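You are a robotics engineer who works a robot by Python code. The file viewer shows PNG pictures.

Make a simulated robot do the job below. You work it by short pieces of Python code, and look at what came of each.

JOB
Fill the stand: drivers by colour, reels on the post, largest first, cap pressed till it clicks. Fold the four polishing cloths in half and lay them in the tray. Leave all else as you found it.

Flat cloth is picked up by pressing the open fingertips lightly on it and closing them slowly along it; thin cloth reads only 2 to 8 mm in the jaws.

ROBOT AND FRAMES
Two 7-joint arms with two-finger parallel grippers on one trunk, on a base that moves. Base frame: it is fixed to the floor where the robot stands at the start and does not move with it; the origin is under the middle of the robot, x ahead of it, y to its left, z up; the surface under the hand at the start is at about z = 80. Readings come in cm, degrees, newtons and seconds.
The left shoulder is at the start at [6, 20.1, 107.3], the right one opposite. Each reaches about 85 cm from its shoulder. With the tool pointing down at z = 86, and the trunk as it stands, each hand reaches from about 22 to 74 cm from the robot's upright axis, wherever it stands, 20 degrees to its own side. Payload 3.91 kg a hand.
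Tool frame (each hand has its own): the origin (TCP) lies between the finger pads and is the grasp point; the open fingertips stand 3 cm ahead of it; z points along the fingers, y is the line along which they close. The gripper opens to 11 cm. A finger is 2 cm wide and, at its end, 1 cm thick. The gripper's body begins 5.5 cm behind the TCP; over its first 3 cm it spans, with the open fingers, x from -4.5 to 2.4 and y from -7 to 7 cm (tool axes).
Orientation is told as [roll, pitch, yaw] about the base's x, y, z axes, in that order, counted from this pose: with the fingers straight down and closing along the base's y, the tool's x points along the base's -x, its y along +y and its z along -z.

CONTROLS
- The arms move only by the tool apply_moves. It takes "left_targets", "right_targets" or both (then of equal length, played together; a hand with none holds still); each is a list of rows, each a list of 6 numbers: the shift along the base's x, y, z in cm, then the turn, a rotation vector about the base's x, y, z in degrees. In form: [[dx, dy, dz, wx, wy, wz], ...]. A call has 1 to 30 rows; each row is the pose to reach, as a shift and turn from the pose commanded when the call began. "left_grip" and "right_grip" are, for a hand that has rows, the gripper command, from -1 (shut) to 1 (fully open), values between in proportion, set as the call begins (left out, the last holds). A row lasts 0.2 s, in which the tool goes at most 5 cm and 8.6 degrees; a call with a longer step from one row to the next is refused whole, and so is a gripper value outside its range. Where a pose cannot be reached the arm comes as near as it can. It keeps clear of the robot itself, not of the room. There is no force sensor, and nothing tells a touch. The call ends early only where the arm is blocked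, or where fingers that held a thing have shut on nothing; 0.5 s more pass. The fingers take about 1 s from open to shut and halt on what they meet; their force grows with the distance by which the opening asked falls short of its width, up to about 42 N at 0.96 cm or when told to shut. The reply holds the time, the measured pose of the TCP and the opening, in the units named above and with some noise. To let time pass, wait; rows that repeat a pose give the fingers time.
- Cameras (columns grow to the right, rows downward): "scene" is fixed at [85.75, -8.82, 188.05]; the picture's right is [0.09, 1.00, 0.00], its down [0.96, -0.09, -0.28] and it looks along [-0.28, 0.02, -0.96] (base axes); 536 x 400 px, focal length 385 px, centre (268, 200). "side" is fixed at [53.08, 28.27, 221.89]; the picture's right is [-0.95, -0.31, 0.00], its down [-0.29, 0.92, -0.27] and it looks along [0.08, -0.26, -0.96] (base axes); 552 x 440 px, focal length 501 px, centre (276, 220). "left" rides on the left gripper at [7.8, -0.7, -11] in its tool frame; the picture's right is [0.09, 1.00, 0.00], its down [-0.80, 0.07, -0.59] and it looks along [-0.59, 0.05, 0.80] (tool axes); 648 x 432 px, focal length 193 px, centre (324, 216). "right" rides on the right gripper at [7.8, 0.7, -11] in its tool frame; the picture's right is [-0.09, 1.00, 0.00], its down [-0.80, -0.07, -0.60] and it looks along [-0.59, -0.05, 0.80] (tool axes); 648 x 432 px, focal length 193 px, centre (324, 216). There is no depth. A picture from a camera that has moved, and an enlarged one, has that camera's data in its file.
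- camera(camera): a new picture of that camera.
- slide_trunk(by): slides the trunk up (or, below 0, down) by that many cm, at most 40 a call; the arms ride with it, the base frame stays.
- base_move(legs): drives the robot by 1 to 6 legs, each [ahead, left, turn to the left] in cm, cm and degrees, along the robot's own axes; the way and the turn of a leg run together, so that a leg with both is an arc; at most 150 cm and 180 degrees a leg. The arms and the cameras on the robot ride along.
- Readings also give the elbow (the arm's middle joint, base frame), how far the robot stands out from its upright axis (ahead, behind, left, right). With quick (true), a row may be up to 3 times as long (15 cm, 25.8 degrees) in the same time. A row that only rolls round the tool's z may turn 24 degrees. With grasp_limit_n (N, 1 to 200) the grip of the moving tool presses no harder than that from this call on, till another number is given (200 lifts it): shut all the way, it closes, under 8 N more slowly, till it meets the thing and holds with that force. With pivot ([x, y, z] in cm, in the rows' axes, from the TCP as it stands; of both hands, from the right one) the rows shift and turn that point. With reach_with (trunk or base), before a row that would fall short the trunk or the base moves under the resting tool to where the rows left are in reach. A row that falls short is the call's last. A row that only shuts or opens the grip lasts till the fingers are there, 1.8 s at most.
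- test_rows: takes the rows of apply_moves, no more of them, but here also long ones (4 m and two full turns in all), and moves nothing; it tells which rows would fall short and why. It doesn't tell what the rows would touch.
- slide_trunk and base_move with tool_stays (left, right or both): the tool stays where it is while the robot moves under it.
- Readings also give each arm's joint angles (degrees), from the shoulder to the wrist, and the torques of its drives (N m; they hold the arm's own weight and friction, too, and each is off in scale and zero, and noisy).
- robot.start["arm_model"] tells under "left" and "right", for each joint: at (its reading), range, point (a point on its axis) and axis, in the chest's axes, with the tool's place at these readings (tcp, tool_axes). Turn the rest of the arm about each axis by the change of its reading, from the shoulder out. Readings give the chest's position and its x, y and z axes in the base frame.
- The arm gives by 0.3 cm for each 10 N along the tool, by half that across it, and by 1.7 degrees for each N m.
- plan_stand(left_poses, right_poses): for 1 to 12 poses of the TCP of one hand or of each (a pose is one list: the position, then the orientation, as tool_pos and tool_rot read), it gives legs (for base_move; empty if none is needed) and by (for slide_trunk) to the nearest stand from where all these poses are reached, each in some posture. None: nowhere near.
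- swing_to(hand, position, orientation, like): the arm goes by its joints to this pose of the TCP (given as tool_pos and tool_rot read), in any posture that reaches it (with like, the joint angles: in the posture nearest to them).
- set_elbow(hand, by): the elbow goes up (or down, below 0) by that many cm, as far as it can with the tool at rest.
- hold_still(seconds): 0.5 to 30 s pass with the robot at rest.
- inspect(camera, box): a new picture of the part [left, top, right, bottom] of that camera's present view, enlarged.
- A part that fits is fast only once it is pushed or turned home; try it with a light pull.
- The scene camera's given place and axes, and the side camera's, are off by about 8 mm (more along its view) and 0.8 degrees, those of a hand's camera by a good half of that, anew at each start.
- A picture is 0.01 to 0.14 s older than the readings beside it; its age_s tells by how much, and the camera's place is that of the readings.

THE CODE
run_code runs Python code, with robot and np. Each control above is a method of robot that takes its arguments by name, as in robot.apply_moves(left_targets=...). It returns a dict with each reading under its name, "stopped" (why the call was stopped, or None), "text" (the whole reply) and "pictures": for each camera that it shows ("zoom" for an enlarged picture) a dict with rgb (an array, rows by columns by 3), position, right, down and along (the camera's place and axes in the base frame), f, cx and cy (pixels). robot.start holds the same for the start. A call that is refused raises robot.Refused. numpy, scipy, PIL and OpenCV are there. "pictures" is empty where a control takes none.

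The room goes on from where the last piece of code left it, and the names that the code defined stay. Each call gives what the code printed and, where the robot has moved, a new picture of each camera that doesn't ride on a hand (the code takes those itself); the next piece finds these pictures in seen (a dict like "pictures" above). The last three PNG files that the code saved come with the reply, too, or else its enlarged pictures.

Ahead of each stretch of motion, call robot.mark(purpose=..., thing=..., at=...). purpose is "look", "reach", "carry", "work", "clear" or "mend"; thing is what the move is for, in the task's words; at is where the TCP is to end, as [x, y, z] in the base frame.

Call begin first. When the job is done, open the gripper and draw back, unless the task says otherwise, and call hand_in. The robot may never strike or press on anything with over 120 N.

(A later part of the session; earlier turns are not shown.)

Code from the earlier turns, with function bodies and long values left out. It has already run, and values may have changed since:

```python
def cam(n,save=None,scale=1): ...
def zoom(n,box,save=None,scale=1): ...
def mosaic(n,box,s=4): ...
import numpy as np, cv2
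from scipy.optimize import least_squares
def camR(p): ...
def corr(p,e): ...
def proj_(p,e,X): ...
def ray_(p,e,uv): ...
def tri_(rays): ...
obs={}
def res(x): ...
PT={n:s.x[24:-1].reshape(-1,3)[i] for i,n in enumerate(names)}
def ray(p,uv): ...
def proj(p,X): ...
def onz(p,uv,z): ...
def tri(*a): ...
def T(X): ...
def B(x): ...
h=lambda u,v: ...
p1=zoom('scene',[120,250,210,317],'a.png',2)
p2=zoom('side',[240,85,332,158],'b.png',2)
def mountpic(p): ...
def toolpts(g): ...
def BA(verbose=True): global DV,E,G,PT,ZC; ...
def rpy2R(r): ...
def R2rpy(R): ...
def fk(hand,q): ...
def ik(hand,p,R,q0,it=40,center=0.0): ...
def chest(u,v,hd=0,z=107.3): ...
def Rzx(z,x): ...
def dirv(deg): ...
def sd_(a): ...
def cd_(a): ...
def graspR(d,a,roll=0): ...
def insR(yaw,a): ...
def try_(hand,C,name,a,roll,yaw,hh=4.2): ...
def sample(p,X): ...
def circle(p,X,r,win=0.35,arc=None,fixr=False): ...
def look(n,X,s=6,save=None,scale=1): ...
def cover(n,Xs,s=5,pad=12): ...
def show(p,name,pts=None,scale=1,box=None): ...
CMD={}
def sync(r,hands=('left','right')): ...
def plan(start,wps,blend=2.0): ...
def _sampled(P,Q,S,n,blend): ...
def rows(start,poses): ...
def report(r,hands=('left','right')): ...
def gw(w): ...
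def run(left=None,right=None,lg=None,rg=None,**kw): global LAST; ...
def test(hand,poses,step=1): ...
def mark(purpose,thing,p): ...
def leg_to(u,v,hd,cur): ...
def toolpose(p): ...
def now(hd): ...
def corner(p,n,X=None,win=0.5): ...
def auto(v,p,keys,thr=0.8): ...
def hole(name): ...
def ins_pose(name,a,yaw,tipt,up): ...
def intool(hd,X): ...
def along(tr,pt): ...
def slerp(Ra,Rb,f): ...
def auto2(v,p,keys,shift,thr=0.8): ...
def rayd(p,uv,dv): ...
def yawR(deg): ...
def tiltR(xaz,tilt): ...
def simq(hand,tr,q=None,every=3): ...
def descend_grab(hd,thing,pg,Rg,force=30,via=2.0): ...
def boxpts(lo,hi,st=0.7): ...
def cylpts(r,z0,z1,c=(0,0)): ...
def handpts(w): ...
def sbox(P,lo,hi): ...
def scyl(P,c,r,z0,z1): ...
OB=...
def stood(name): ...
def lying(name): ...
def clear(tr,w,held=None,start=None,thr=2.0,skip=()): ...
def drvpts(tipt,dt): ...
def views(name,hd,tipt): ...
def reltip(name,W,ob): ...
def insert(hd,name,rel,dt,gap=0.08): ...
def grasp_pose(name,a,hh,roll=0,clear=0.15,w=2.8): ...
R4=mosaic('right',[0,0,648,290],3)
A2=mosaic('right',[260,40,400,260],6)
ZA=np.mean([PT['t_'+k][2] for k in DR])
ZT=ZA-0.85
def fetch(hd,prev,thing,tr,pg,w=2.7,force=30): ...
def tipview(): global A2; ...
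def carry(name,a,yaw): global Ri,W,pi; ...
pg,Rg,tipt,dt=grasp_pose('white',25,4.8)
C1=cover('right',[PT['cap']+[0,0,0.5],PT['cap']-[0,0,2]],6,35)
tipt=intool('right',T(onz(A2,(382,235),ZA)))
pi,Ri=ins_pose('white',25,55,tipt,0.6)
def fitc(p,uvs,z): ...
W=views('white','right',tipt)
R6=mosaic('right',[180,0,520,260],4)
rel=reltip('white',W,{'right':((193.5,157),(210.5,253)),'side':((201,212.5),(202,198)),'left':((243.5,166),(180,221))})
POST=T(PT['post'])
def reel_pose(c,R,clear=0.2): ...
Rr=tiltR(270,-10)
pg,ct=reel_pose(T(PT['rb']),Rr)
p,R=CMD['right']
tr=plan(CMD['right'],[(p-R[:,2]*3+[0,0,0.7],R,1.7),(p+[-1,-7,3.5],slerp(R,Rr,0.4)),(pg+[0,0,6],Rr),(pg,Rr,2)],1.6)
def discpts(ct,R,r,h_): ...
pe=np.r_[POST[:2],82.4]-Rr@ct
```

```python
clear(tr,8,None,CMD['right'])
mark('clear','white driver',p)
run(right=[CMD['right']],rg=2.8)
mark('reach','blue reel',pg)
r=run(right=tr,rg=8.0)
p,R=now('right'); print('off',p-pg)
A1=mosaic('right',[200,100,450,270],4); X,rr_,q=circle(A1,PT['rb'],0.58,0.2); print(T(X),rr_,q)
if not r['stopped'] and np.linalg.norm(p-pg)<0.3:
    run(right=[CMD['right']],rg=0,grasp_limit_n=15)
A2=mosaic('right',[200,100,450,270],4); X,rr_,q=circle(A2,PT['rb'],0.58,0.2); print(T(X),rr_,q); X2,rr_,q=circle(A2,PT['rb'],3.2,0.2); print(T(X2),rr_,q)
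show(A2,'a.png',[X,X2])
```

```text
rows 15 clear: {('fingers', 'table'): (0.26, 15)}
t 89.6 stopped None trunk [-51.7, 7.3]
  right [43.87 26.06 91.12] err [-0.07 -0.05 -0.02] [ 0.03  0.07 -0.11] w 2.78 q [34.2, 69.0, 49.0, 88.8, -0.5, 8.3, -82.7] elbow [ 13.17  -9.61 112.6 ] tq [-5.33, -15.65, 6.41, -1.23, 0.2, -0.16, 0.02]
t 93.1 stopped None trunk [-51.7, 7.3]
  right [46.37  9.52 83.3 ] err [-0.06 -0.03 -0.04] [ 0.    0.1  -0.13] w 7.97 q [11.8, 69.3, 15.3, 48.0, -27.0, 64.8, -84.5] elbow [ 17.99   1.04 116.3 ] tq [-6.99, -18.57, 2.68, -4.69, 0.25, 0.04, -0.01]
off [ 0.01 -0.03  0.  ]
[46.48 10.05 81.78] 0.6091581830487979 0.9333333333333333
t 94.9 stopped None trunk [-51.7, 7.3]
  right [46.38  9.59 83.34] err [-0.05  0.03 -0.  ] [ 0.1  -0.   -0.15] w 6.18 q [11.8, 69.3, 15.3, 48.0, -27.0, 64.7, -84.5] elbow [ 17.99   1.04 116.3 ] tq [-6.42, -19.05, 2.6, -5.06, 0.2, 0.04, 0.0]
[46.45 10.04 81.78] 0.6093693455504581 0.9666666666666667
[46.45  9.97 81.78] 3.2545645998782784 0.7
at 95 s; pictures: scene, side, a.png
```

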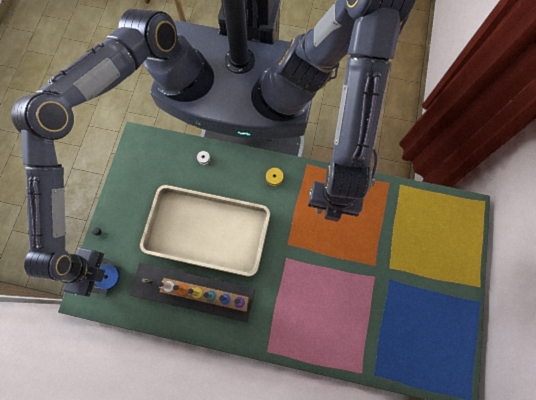

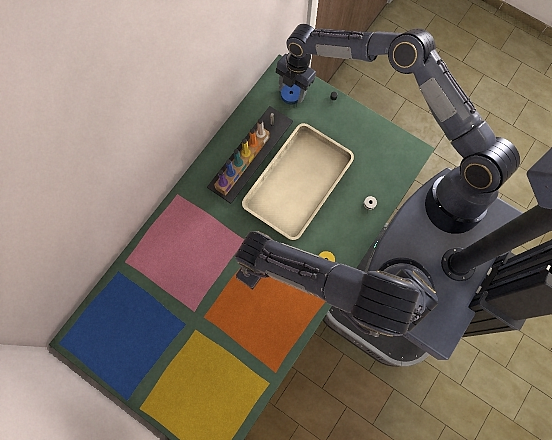

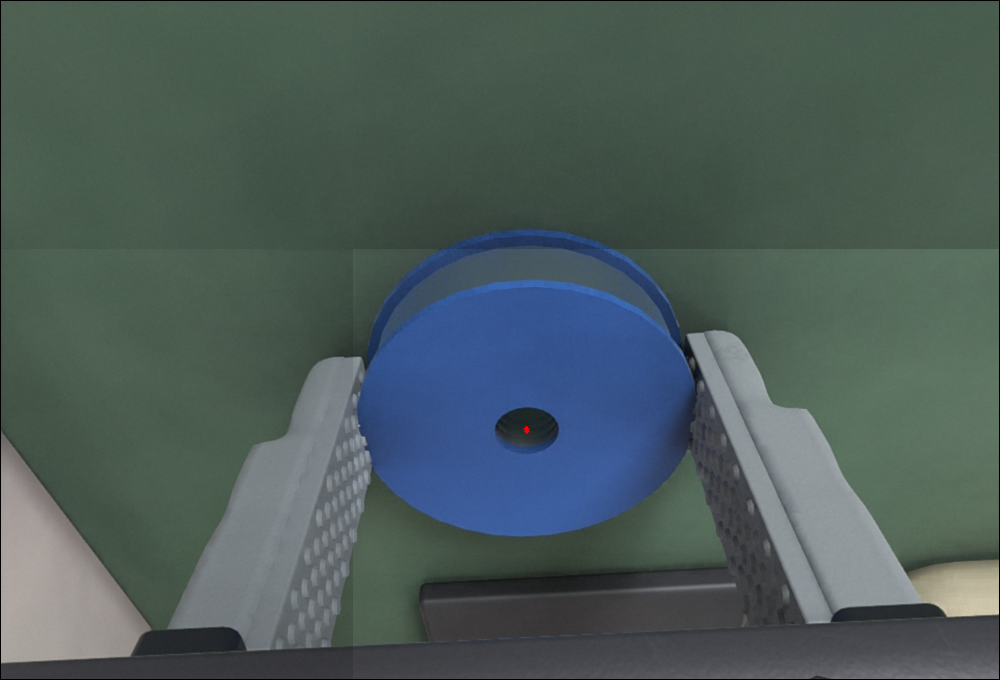

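```python
ct=intool('right',T(X)*[1,1,1]+[0,-0.02,0]); print(ct); RH=1.72
CMD['right']=now('right'); p,R=CMD['right']; Rr=R
ph=np.r_[POST[:2],POST[2]+0.35+RH]-Rr@ct
tr=plan(CMD['right'],[(p+[0,0,4],Rr,2.2),(p+[-0.3,3,9.5],Rr,4),(ph+[0,0,1.3],Rr,3.5),(ph,Rr,1.2)],1.6)
clear(tr,6.3,discpts(ct,Rr,3.2,RH),CMD['right']); rr=test('right',tr+[(ph-[0,0,7.3],Rr)])
def reelcheck(hd,ct,r_):
    p,R=now(hd); c=p+R@ct; print('model',c-np.r_[POST[:2],POST[2]+RH])
    ims=[]
    for n in(hd,'side','scene'):
        q=look(n,B(c),6 if n!=hd else 4)
        try:
            X,rr_,qq=circle(q,B(c),0.6,0.2); print(n,'bore',(T(X)-POST)[:2],round(rr_,2),round(qq,2),end=' ')
            X,rr_,qq=circle(q,B(c),r_,0.2); print('rim',(T(X)-POST)[:2],round(rr_,2),round(qq,2))
        except Exception as e: print(n,e)
        show(q,{hd:'a.png','side':'b.png','scene':'c.png'}[n],[B(c),B(POST)],1.5)
if 'every' in rr['text']:
    mark('carry','blue reel',ph)
    r=run(right=tr); reelcheck('right',ct,3.2)
```

```text
[-0.15  0.    1.66]
rows 9 clear: {('fingers', 'table'): (0.52, 0.3), ('held', 'table'): (0.33, 0.3), ('held', 'post'): (0.76, 9), ('held', 'white'): (1.85, 9)}
10 10 every row is in reach
t 97.2 stopped None trunk [-51.7, 7.3]
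  right [45.19 21.69 91.26] err [-0.04  0.   -0.08] [-0.02  0.1  -0.04] w 6.18 q [-1.5, 64.2, 15.4, 52.0, -25.7, 68.2, -71.1] elbow [ 17.49   6.84 121.4 ] tq [-6.27, -19.08, 3.09, -4.98, 0.27, -0.13, 0.01]
model [0.05 0.   0.31]
right bore [0.05 0.02] 0.61 0.99 rim [ 0.05 -0.04] 3.25 0.76
side bore [ 0.01 -0.04] 0.61 0.99 rim [ 0.02 -0.03] 3.2 0.56
scene bore [-0.03 -0.05] 0.6 0.7 rim [-0.02 -0.04] 3.2 0.6
at 97 s; pictures: scene, side, a.png, b.png, c.png
```

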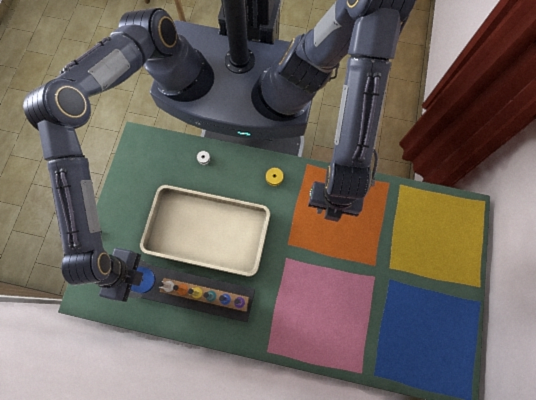

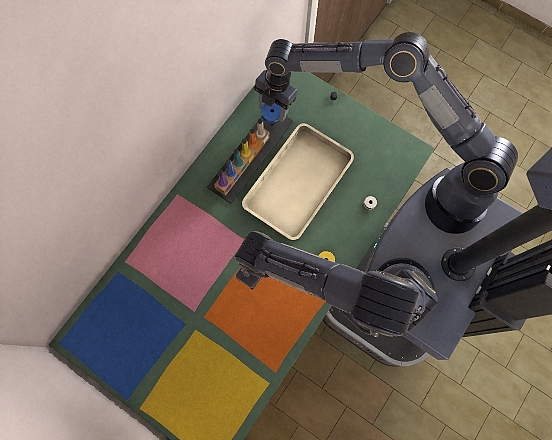

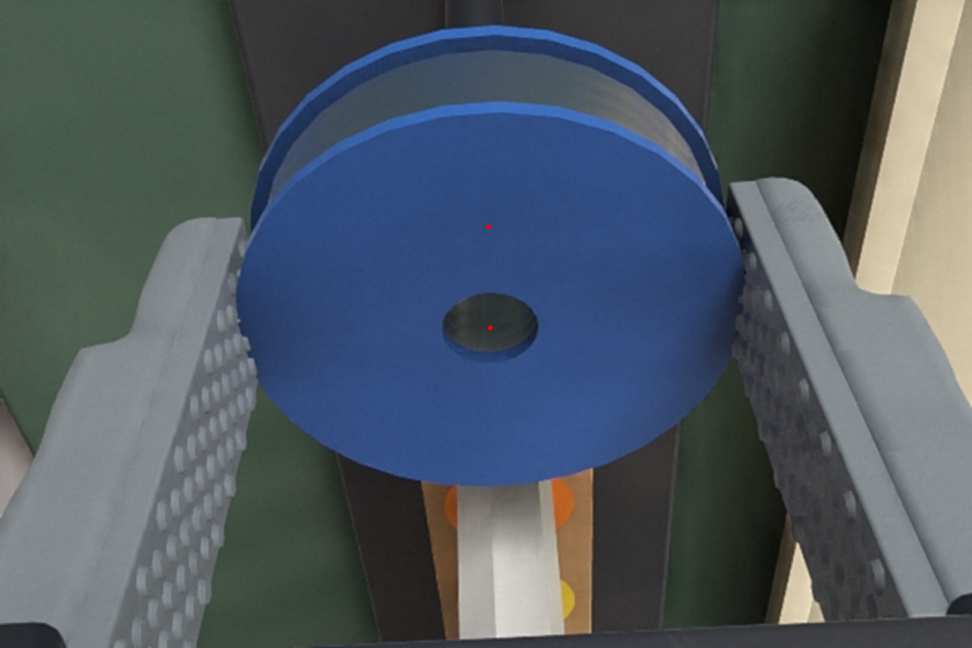

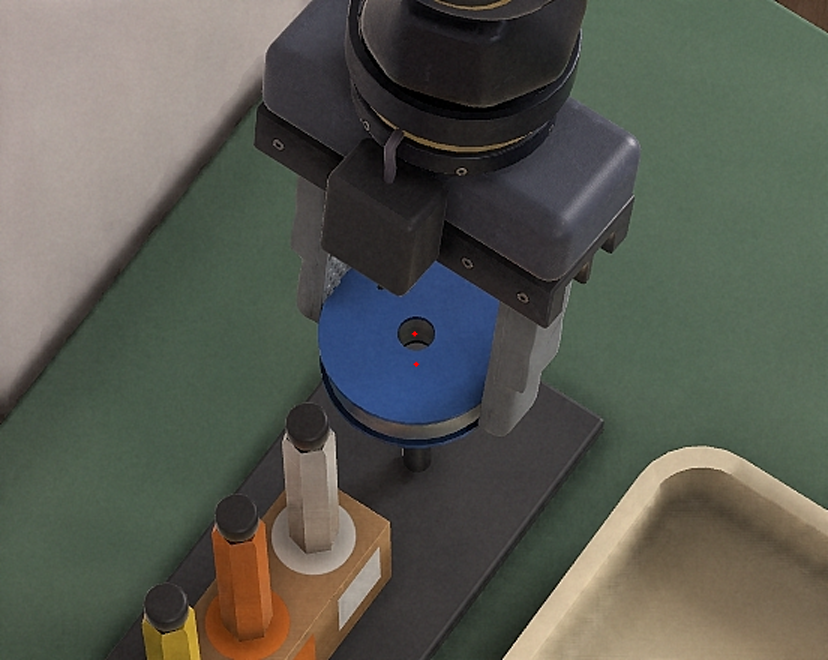

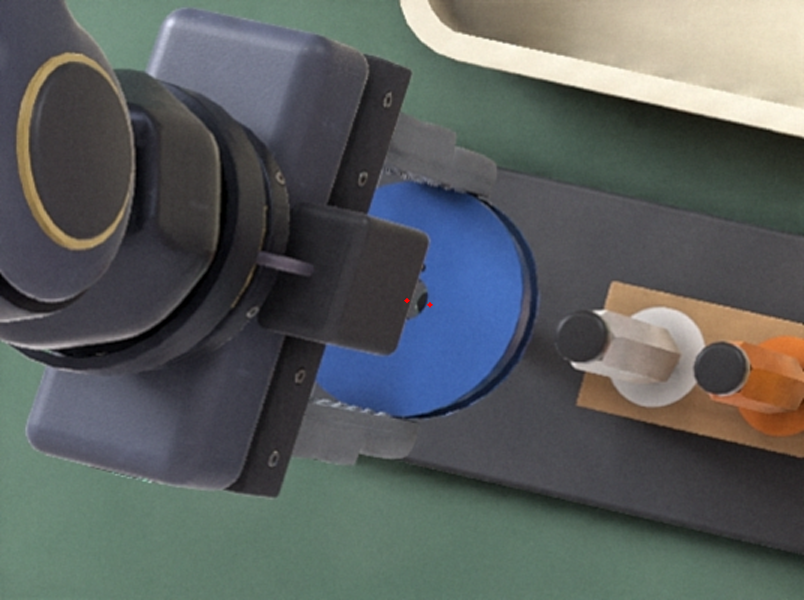

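```python
p2['name']='side'; p1['name']='scene'
for z in(80.6,80.8,81.0):
    print(z,np.linalg.norm(T(onz(p2,(389/2,496/2),z))[:2]-POST[:2]),np.linalg.norm(T(onz(p1,(395/2,391/2),z))[:2]-POST[:2]),np.linalg.norm(T(onz(R4,(768,581),z))[:2]-POST[:2]))
CMD['right']=now('right'); p,R=CMD['right']
def thread(hd,thing,ct,zbot,dx):
    CMD[hd]=now(hd); p,R=CMD[hd]; c=p+R@ct
    pe=p+np.r_[dx,zbot+RH-c[2]]; mark('carry',thing,pe)
    r=run(**{hd:plan(CMD[hd],[(p+np.r_[dx,-0.3],R,0.5),(p+np.r_[dx,-1.2],R,0.7),(pe+[0,0,0.6],R,1.4),(pe,R,0.8)],1.2)})
    p,R=now(hd); print('off',p-pe)
    show(mosaic(hd,[200,100,450,270],4),'a.png'); look('side',B(POST),save='b.png',scale=1.5)
thread('right','blue reel',ct,80.9,[-0.03,0.01])
```

```text
80.6 0.3409164050967057 0.44089130579002206 0.5088775464168279
80.8 0.4407536428804414 0.4998040913389289 0.5576808569152167
81.0 0.5405923836636256 0.5589080765637189 0.6064907374967948
t 99.1 stopped None trunk [-51.7, 7.3]
  right [45.11 21.71 84.22] err [-0.14  0.01 -0.  ] [ 0.04  0.02 -0.01] w 6.18 q [0.4, 70.3, 14.1, 52.7, -26.8, 61.1, -71.7] elbow [ 18.89   7.06 117.9 ] tq [-6.55, -18.96, 2.63, -4.93, 0.18, -0.18, 0.03]
off [-0.07  0.01  0.02]
at 99 s; pictures: scene, side, a.png, b.png
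```

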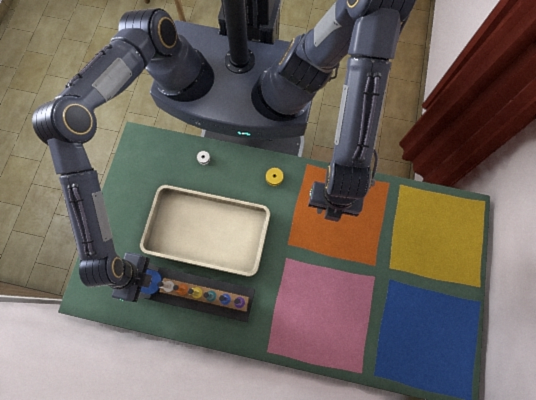

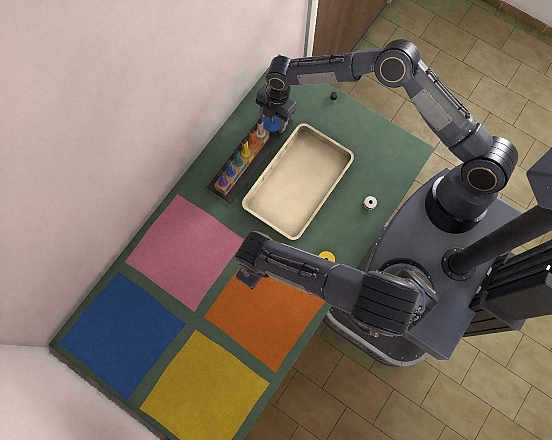

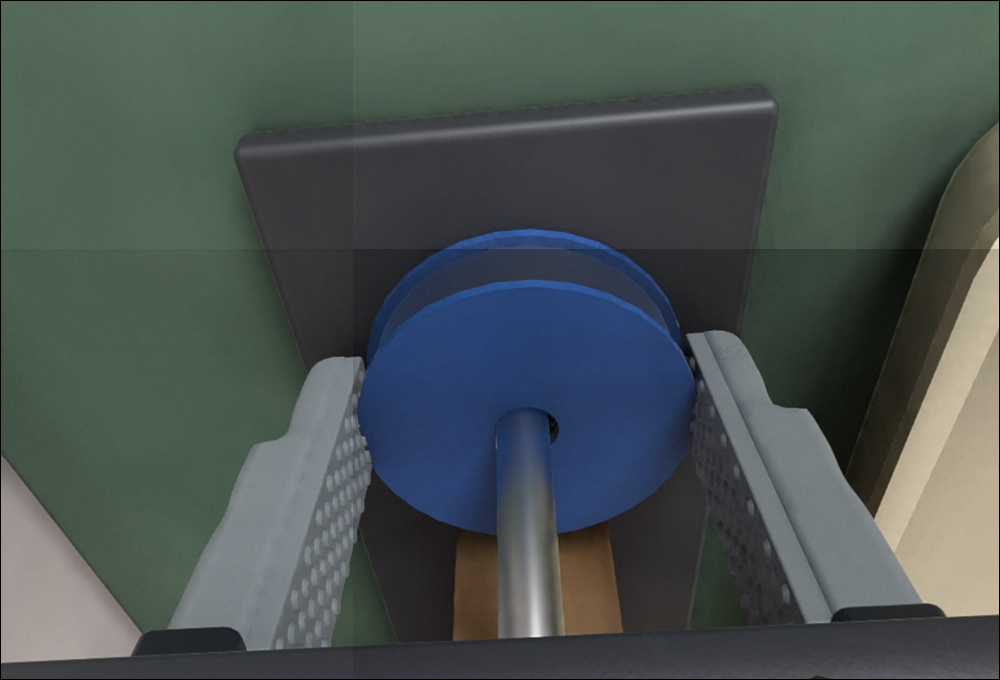

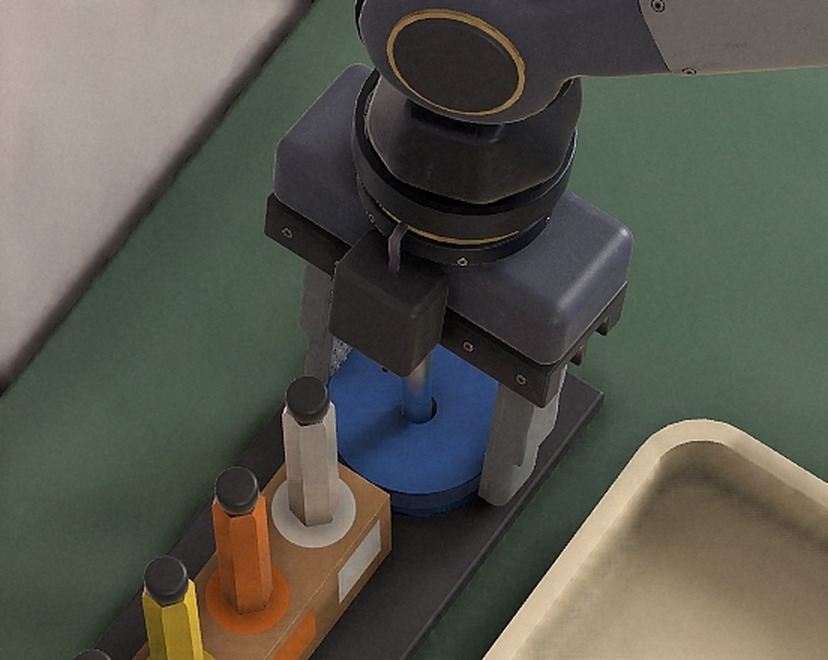

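```python
OB['rb']=lambda P:scyl(P,POST,3.2,80,82.55)
Rr=tiltR(270,-10)
CMD['right']=now('right'); p,R=CMD['right']
pg,ct=reel_pose(T(PT['ry']),Rr); OB.pop('ry')
tr=plan(CMD['right'],[(p+[0,-0.3,4],Rr,2.5),(p+[-1.5,-1,8.5],Rr),(np.array([33,25,94.]),Rr),(pg+[1.5,-1,6.5],Rr),(pg+[0,0,3],Rr,3.5),(pg,Rr,1.6)],1.7)
clear(tr,6.9,None,CMD['right']); rr=test('right',tr)
def grabreel(prev,thing,key,tr,pg,w,r_):
    global ct
    if fetch('right',prev,thing,tr,pg,w,15):
        A2=mosaic('right',[200,100,450,270],4); X,rr_,q=circle(A2,PT[key],0.6,0.2); print(T(X),rr_,q,T(PT[key])); X2,rr_,q=circle(A2,PT[key],r_,0.2); print(T(X2),rr_,q)
        show(A2,'a.png',[X,X2]); ct=intool('right',T(X)+[0,-0.02,0]); print(ct)
if 'every' in rr['text']: grabreel('blue reel','yellow reel','ry',tr,pg,6.9,2.5)
```

```text
rows 18 clear: {('fingers', 'table'): (0.26, 18), ('fingers', 'tray'): (1.96, 0.3), ('fingers', 'plate'): (0.65, 0.3), ('fingers', 'rb'): (0.2, 0.3), ('body', 'white'): (1.9, 0.3), ('fingers', 'post'): (1.23, 3.7)}
18 18 every row is in reach
t 99.9 stopped None trunk [-51.7, 7.3]
  right [45.12 21.73 84.23] err [-0.06  0.02 -0.02] [ 0.02  0.05 -0.04] w 6.9 q [0.4, 70.4, 14.1, 52.6, -26.7, 61.3, -71.7] elbow [ 18.98   7.09 117.9 ] tq [-6.5, -18.96, 2.81, -4.57, 0.18, -0.07, 0.01]
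t 104.5 stopped None trunk [-51.7, 7.3]
  right [ 8.07 48.01 83.35] err [-0.09 -0.02  0.01] [-0.1   0.2  -0.12] w 6.9 q [-50.1, 62.5, 6.1, 105.8, -30.3, 22.9, -7.6] elbow [  6.32  27.49 129.8 ] tq [-2.44, -14.5, 1.79, -2.9, 0.01, -0.24, -0.02]
off [-0.02 -0.02  0.05]
t 106.4 stopped None trunk [-51.7, 7.3]
  right [ 8.07 47.96 83.34] err [-0.08 -0.07 -0.  ] [ 0.    0.2  -0.02] w 4.87 q [-50.0, 62.5, 6.1, 105.8, -30.3, 22.9, -7.7] elbow [  6.45  27.43 129.8 ] tq [-2.55, -14.54, 1.92, -3.0, 0.11, -0.15, -0.01]
[ 8.14 48.46 81.74] 0.5278455359825371 0.7111111111111111 [ 8.16 48.47 81.74]
[ 8.13 48.49 81.74] 2.5728716074029263 0.6888888888888889
[-0.19  0.    1.69]
at 106 s; pictures: scene, side, a.png
```

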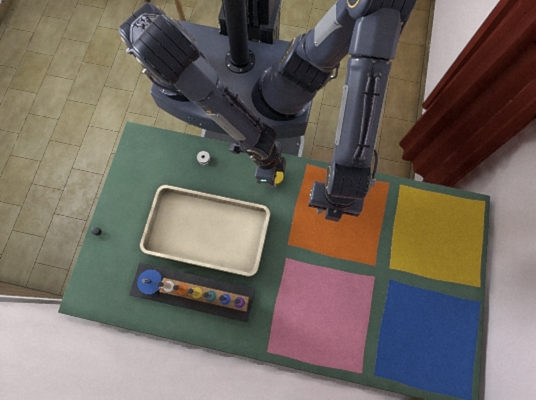

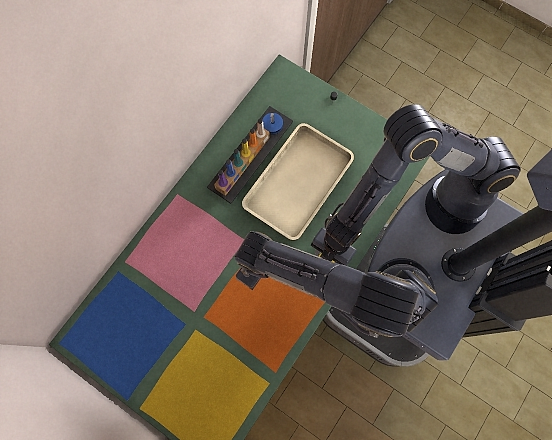

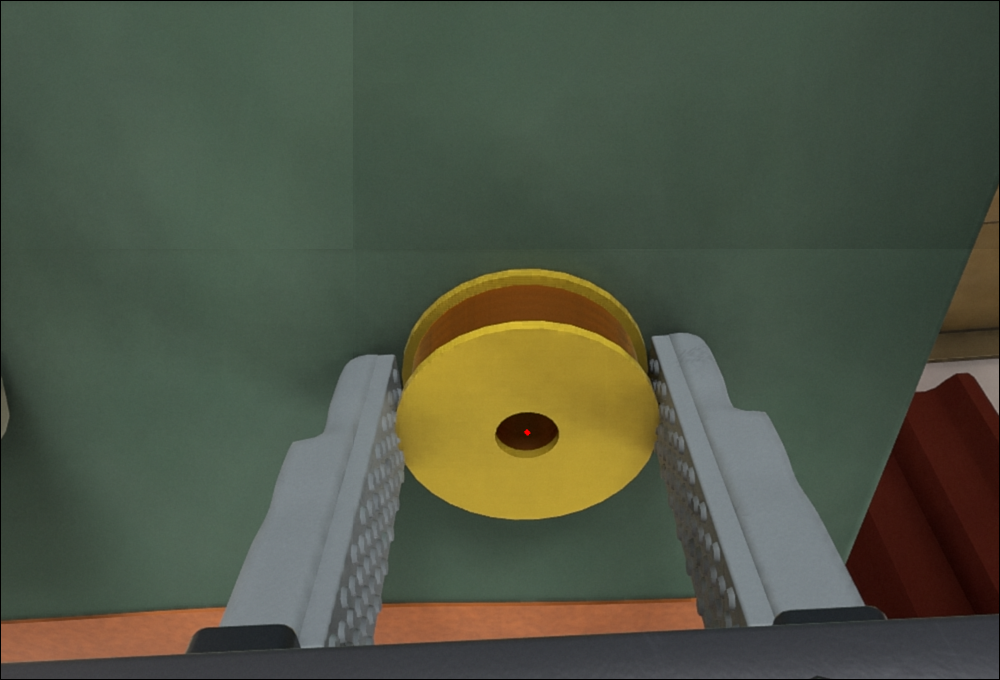

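```python
A2=mosaic('right',[200,100,450,270],4)
X=onz(A2,(527.3,435.4),81.74); ct=intool('right',T(X)+[0,-0.02,0]); print(T(X),ct)
def standcheck():
    for n in('side','scene'):
        q=look(n,B(POST)-[0,0,3]); X,rr_,qq=circle(q,B(np.r_[POST[:2],82.55]),3.2,0.3); print(n,'blue reel',(T(X)-POST)[:2],round(rr_,2),round(qq,2))
        show(q,{'side':'b.png','scene':'c.png'}[n],[B(POST),PT['h0']],2)
standcheck()
CMD['right']=now('right'); p,R=CMD['right']; Rr=R
ph=np.r_[POST[:2],POST[2]+0.35+RH]-Rr@ct
tr=plan(CMD['right'],[(p+[0,0,3],Rr,2.2),(p+[5,-4,8.5],Rr,4),(ph+[-6,-0.5,2],Rr),(ph+[0,0,1.3],Rr,3),(ph,Rr,1.2)],1.6)
clear(tr,5,discpts(ct,Rr,2.5,RH),CMD['right']); rr=test('right',tr+[(ph-[0,0,5.6],Rr)])
```

```text
[ 8.14 48.56 81.74] [-0.28  0.01  1.71]
side blue reel [-0.06 -0.02] 3.2 0.81
scene blue reel [-0.09 -0.04] 3.2 0.96
rows 16 clear: {('fingers', 'table'): (0.51, 0.3), ('held', 'table'): (0.29, 0.3), ('held', 'post'): (0.5, 16)}
17 17 every row is in reach
at 106 s; pictures: scene, side, b.png, c.png
```

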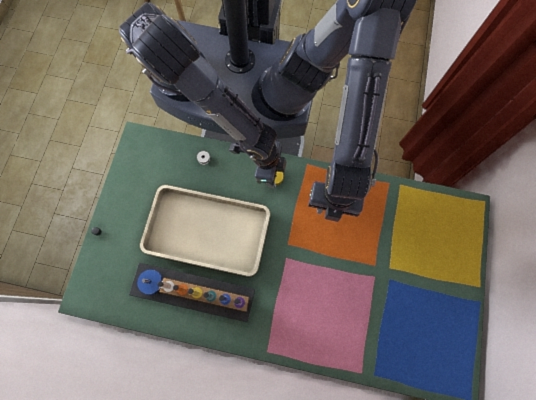

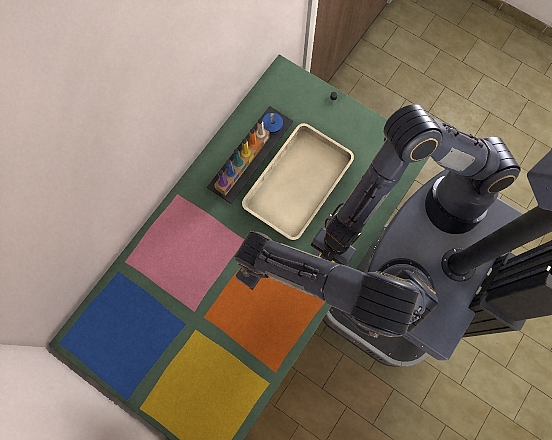

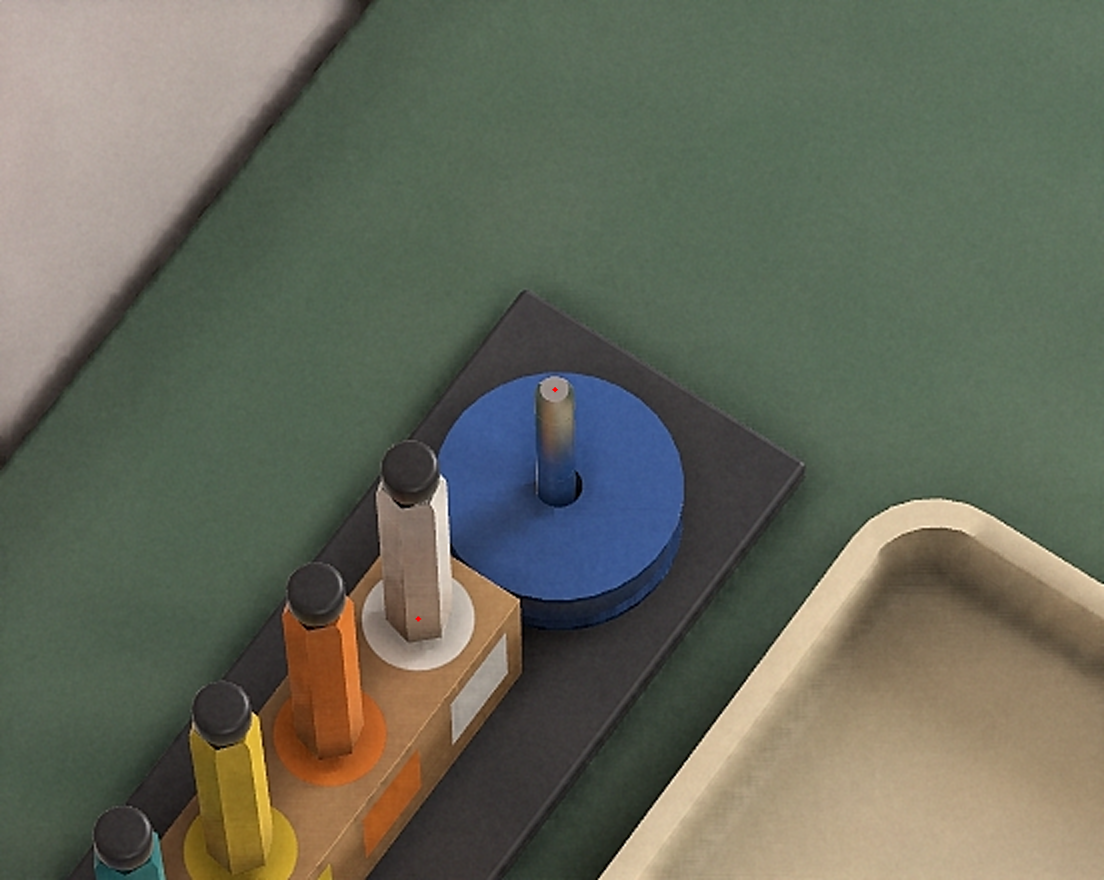

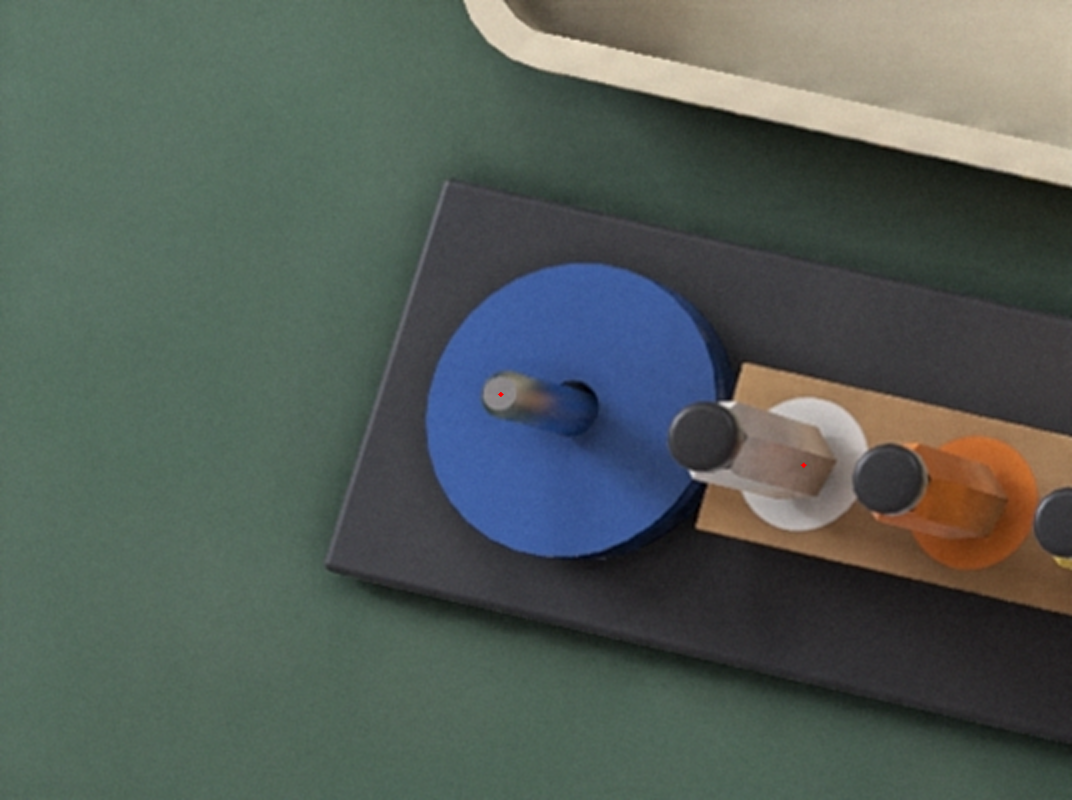

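```python
mark('carry','yellow reel',ph)
r=run(right=tr); reelcheck('right',ct,2.5)
```

```text
t 110.0 stopped None trunk [-51.7, 7.3]
  right [45.17 21.51 91.26] err [-0.07 -0.05 -0.11] [ 0.18 -0.25  0.02] w 4.87 q [-1.4, 63.9, 15.1, 52.4, -25.3, 67.9, -71.5] elbow [ 17.39   6.81 121.5 ] tq [-6.28, -19.1, 2.57, -4.79, 0.16, -0.18, 0.07]
model [ 0.01 -0.04  0.27]
right bore [ 0.01 -0.01] 0.61 0.96 rim [ 0.01 -0.09] 2.57 0.72
side bore [ 0.   -0.16] 0.61 1.0 rim [ 0.   -0.16] 2.5 0.57
scene bore [-0.05 -0.18] 0.61 0.7 rim [-0.06 -0.16] 2.51 0.72
at 110 s; pictures: scene, side, a.png, b.png, c.png
```

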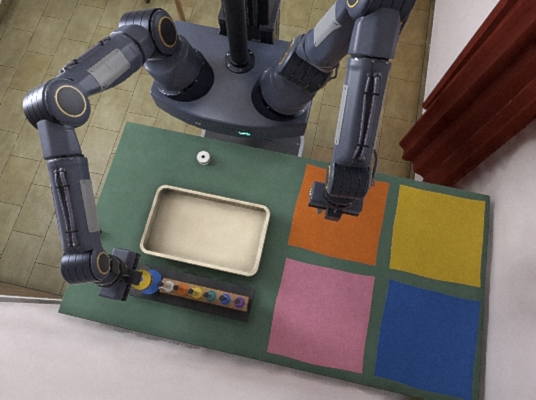

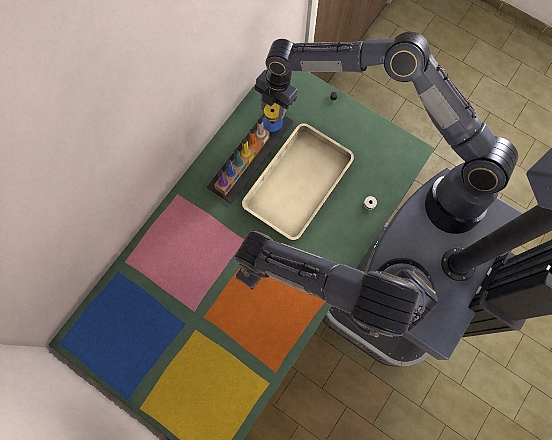

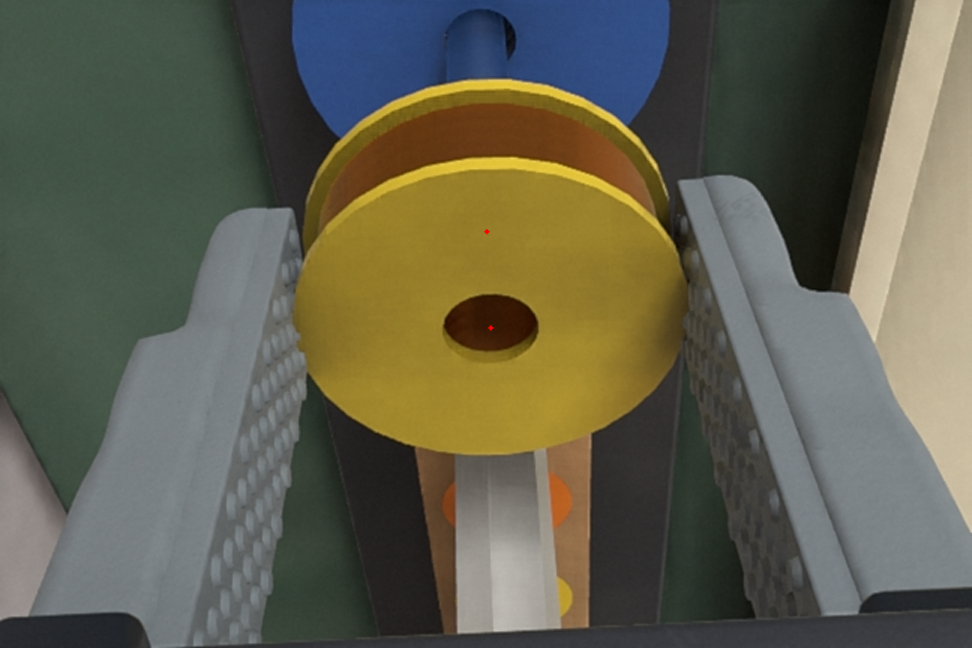

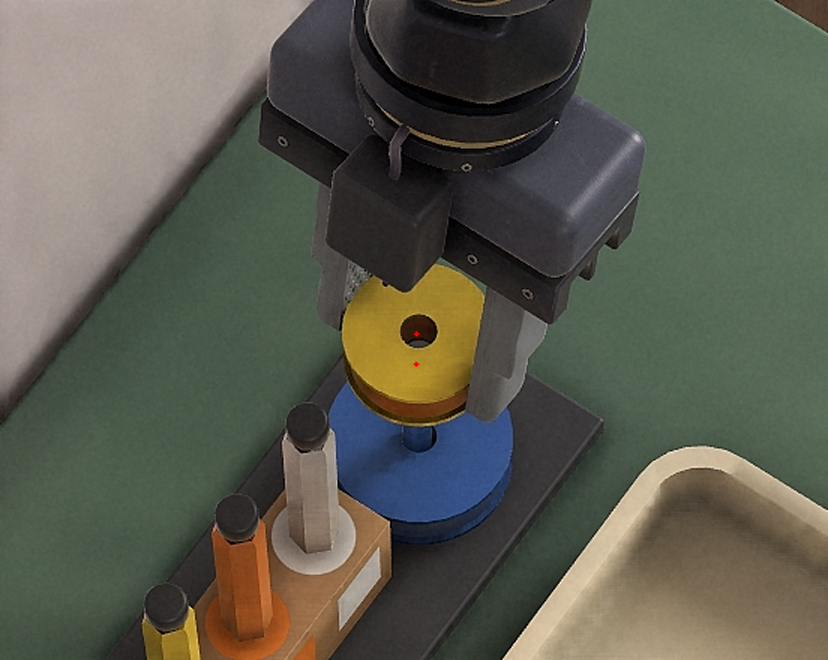

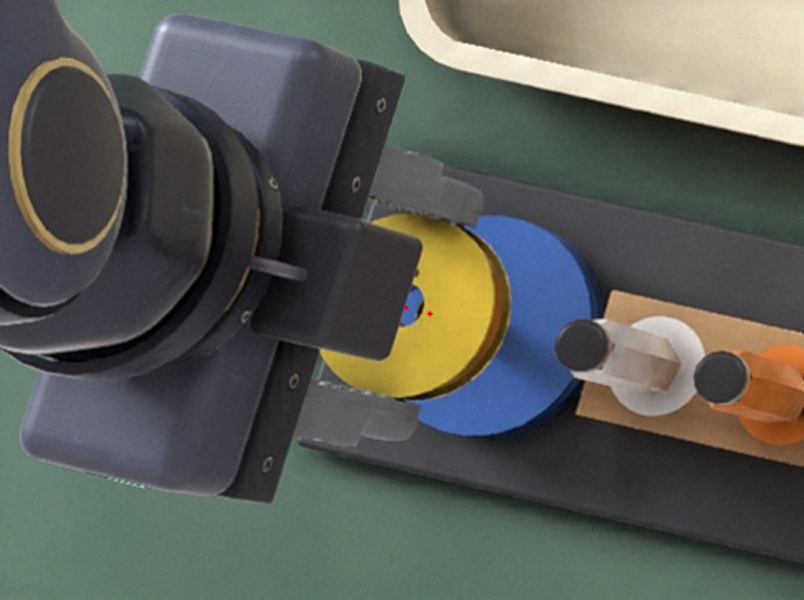

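```python
thread('right','yellow reel',ct,82.66,[0.03,0.11])
OB['ry']=lambda P:scyl(P,POST,2.5,82,84.4)
Rr=tiltR(270,-10)
CMD['right']=now('right'); p,R=CMD['right']
pg,ct_=reel_pose(T(PT['rw'])+[0,0,0.05],Rr); OB.pop('rw')
tr=plan(CMD['right'],[(p+[0,-0.3,3.5],Rr,2.5),(p+[-1.5,-1,7],Rr),(np.array([33,22,93.]),Rr),(pg+[2,0,6.5],Rr),(pg+[0,0,3],Rr,3.5),(pg,Rr,1.6)],1.7)
clear(tr,5.6,None,CMD['right']); rr=test('right',tr)
```

```text
t 111.7 stopped None trunk [-51.7, 7.3]
  right [45.16 21.58 86.01] err [-0.1  -0.04 -0.  ] [ 0.08 -0.01 -0.01] w 4.87 q [0.0, 68.5, 14.1, 53.0, -26.1, 62.6, -71.9] elbow [ 18.5    6.94 118.9 ] tq [-6.62, -19.04, 2.74, -4.43, 0.19, -0.16, -0.02]
off [-0.04 -0.04  0.04]
rows 15 clear: {('fingers', 'rb'): (0.62, 0.3), ('fingers', 'ry'): (0.29, 0.3), ('fingers', 'post'): (1.14, 2.7), ('fingers', 'table'): (0.26, 15)}
15 15 every row is in reach
at 112 s; pictures: scene, side, a.png, b.png
```

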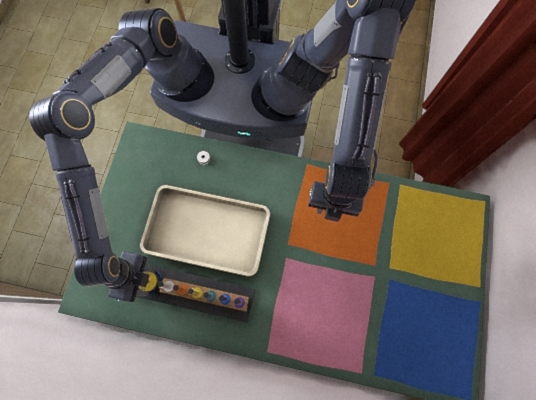

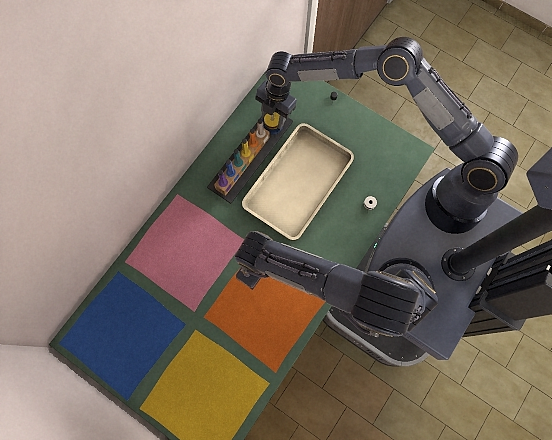

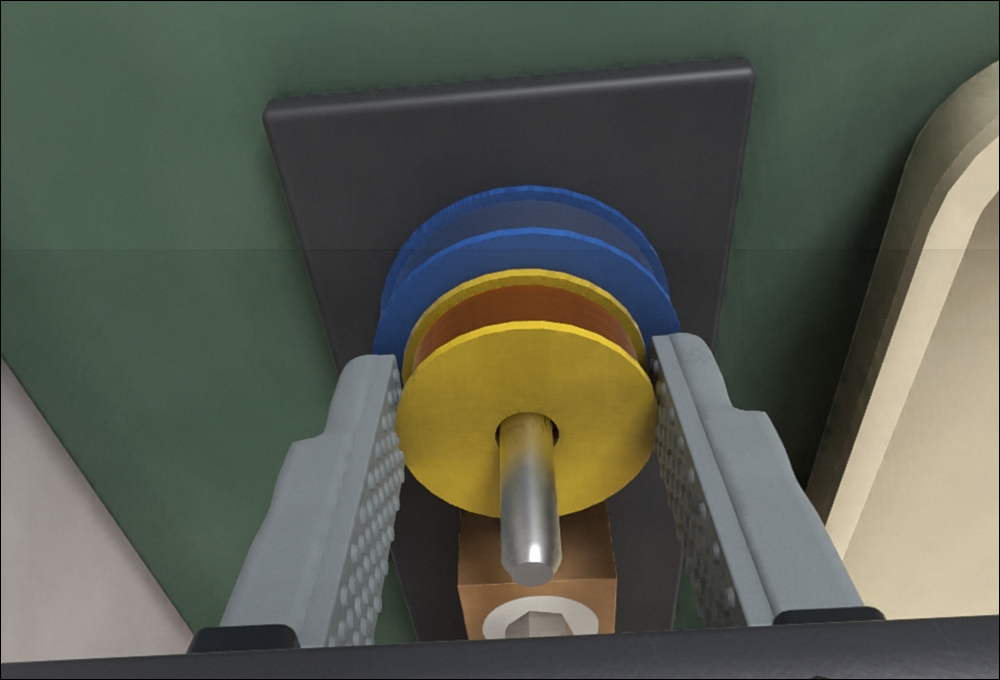

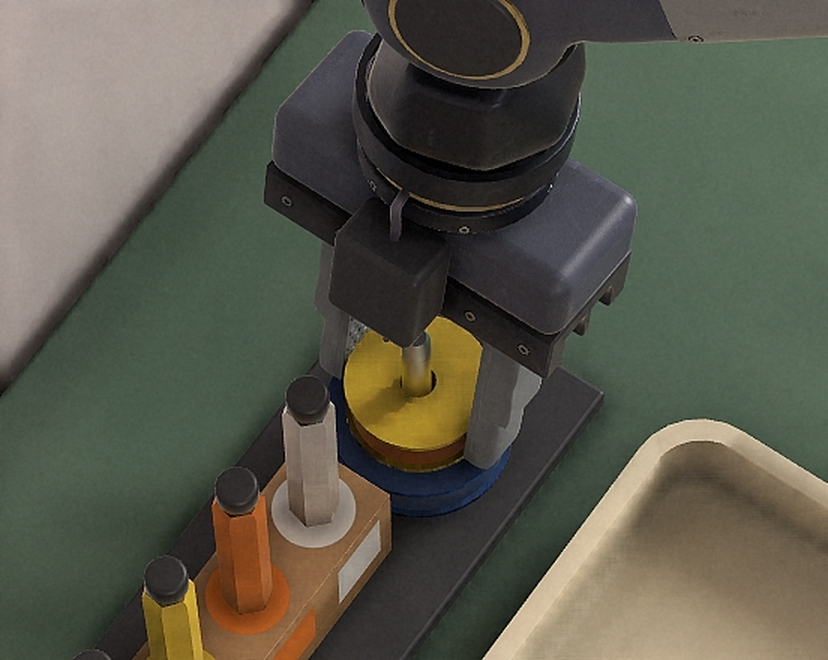

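```python
RH=1.8
if fetch('right','yellow reel','white reel',tr,pg,5.6,15):
    A2=mosaic('right',[200,100,450,270],4)
    g=T(PT['rw']); g[2]=81.82
    X,rr_,q=circle(A2,B(g),1.8,0.25,arc=(0,180),fixr=True); print(T(X),rr_,q)
    X1,rr_,q=circle(A2,X,0.61,0.08); print(T(X1),rr_,q)
    show(A2,'a.png',[X,X1]); print(intool('right',T(X)),intool('right',T(X1)))
```

```text
t 112.5 stopped None trunk [-51.7, 7.3]
  right [45.17 21.6  86.03] err [-0.06  0.02 -0.02] [0.06 0.09 0.02] w 5.57 q [0.0, 68.5, 14.1, 52.9, -26.1, 62.7, -71.9] elbow [ 18.6    6.97 118.9 ] tq [-6.68, -18.79, 2.72, -4.69, 0.18, -0.1, 0.04]
t 115.9 stopped None trunk [-51.7, 7.3]
  right [ 6.83 26.11 83.38] err [-0.03  0.04  0.04] [-0.    0.    0.05] w 5.57 q [-36.8, 46.0, -12.0, 139.1, -43.1, 0.3, -19.0] elbow [  6.63  16.82 134.3 ] tq [-3.16, -8.88, 0.31, -0.86, 0.14, -0.28, 0.03]
off [0.04 0.05 0.07]
t 118.2 stopped None trunk [-51.7, 7.3]
  right [ 6.81 26.15 83.35] err [-0.06  0.07  0.01] [-0.2  -0.    0.05] w 3.51 q [-37.0, 46.2, -12.0, 138.9, -43.0, 0.5, -18.9] elbow [  6.57  17.01 134.3 ] tq [-2.26, -9.69, 0.81, -0.7, 0.03, -0.11, 0.0]
[ 6.89 26.56 81.82] 1.8 0.9166666666666666
[ 6.88 26.56 81.82] 0.6073539419945195 1.0
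[-0.14  0.    1.64] [-0.14  0.    1.64]
at 118 s; pictures: scene, side, a.png
```

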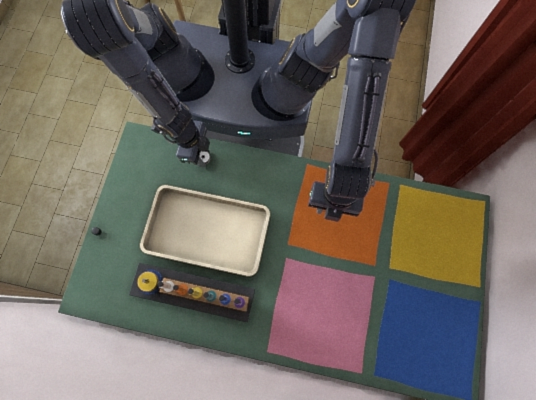

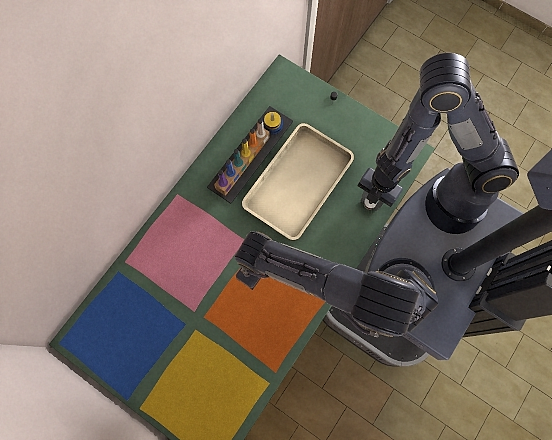

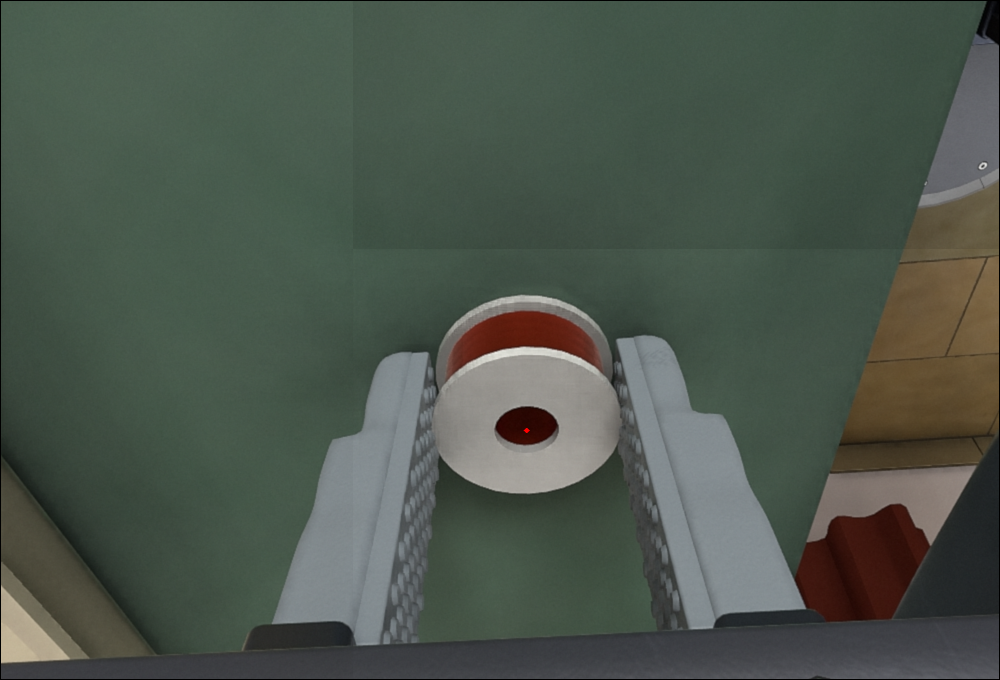

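```python
ct=intool('right',T(X))
CMD['right']=now('right'); p,R=CMD['right']; Rr=R
ph=np.r_[POST[:2]+[0.02,0.04],POST[2]+0.35+RH]-Rr@ct
tr=plan(CMD['right'],[(p+[0,0,3],Rr,2.2),(p+[5,-0.5,8.5],Rr,4),(ph+[-6,0,2],Rr),(ph+[0,0,1.3],Rr,3),(ph,Rr,1.2)],1.6)
clear(tr,3.6,discpts(ct,Rr,1.8,RH),CMD['right']); rr=test('right',tr+[(ph-[0,0,3.6],Rr)])
if 'every' in rr['text']:
    mark('carry','white reel',ph)
    r=run(right=tr); reelcheck('right',ct,1.8)
```

```text
rows 15 clear: {('fingers', 'table'): (0.54, 0.3), ('held', 'table'): (0.28, 0.3), ('held', 'post'): (0.29, 15), ('fingers', 'post'): (1.43, 15)}
16 16 every row is in reach
t 121.6 stopped None trunk [-51.7, 7.3]
  right [45.21 21.75 91.34] err [-0.04 -0.   -0.07] [ 0.15  0.09 -0.01] w 3.51 q [-1.4, 64.3, 15.8, 51.9, -26.2, 68.5, -71.0] elbow [ 17.58   6.87 121.3 ] tq [-6.8, -18.63, 2.49, -4.86, 0.14, -0.17, 0.06]
model [0.05 0.04 0.32]
right bore [ 0.06 -0.08] 0.52 0.7 rim [ 0.06 -0.05] 1.86 0.69
side bore [ 0.02 -0.01] 0.61 0.98 rim [0.02 0.  ] 1.8 0.6
scene bore [-0.02 -0.06] 0.63 0.67 rim [-0.04 -0.05] 1.85 0.57
at 122 s; pictures: scene, side, a.png, b.png, c.png
```

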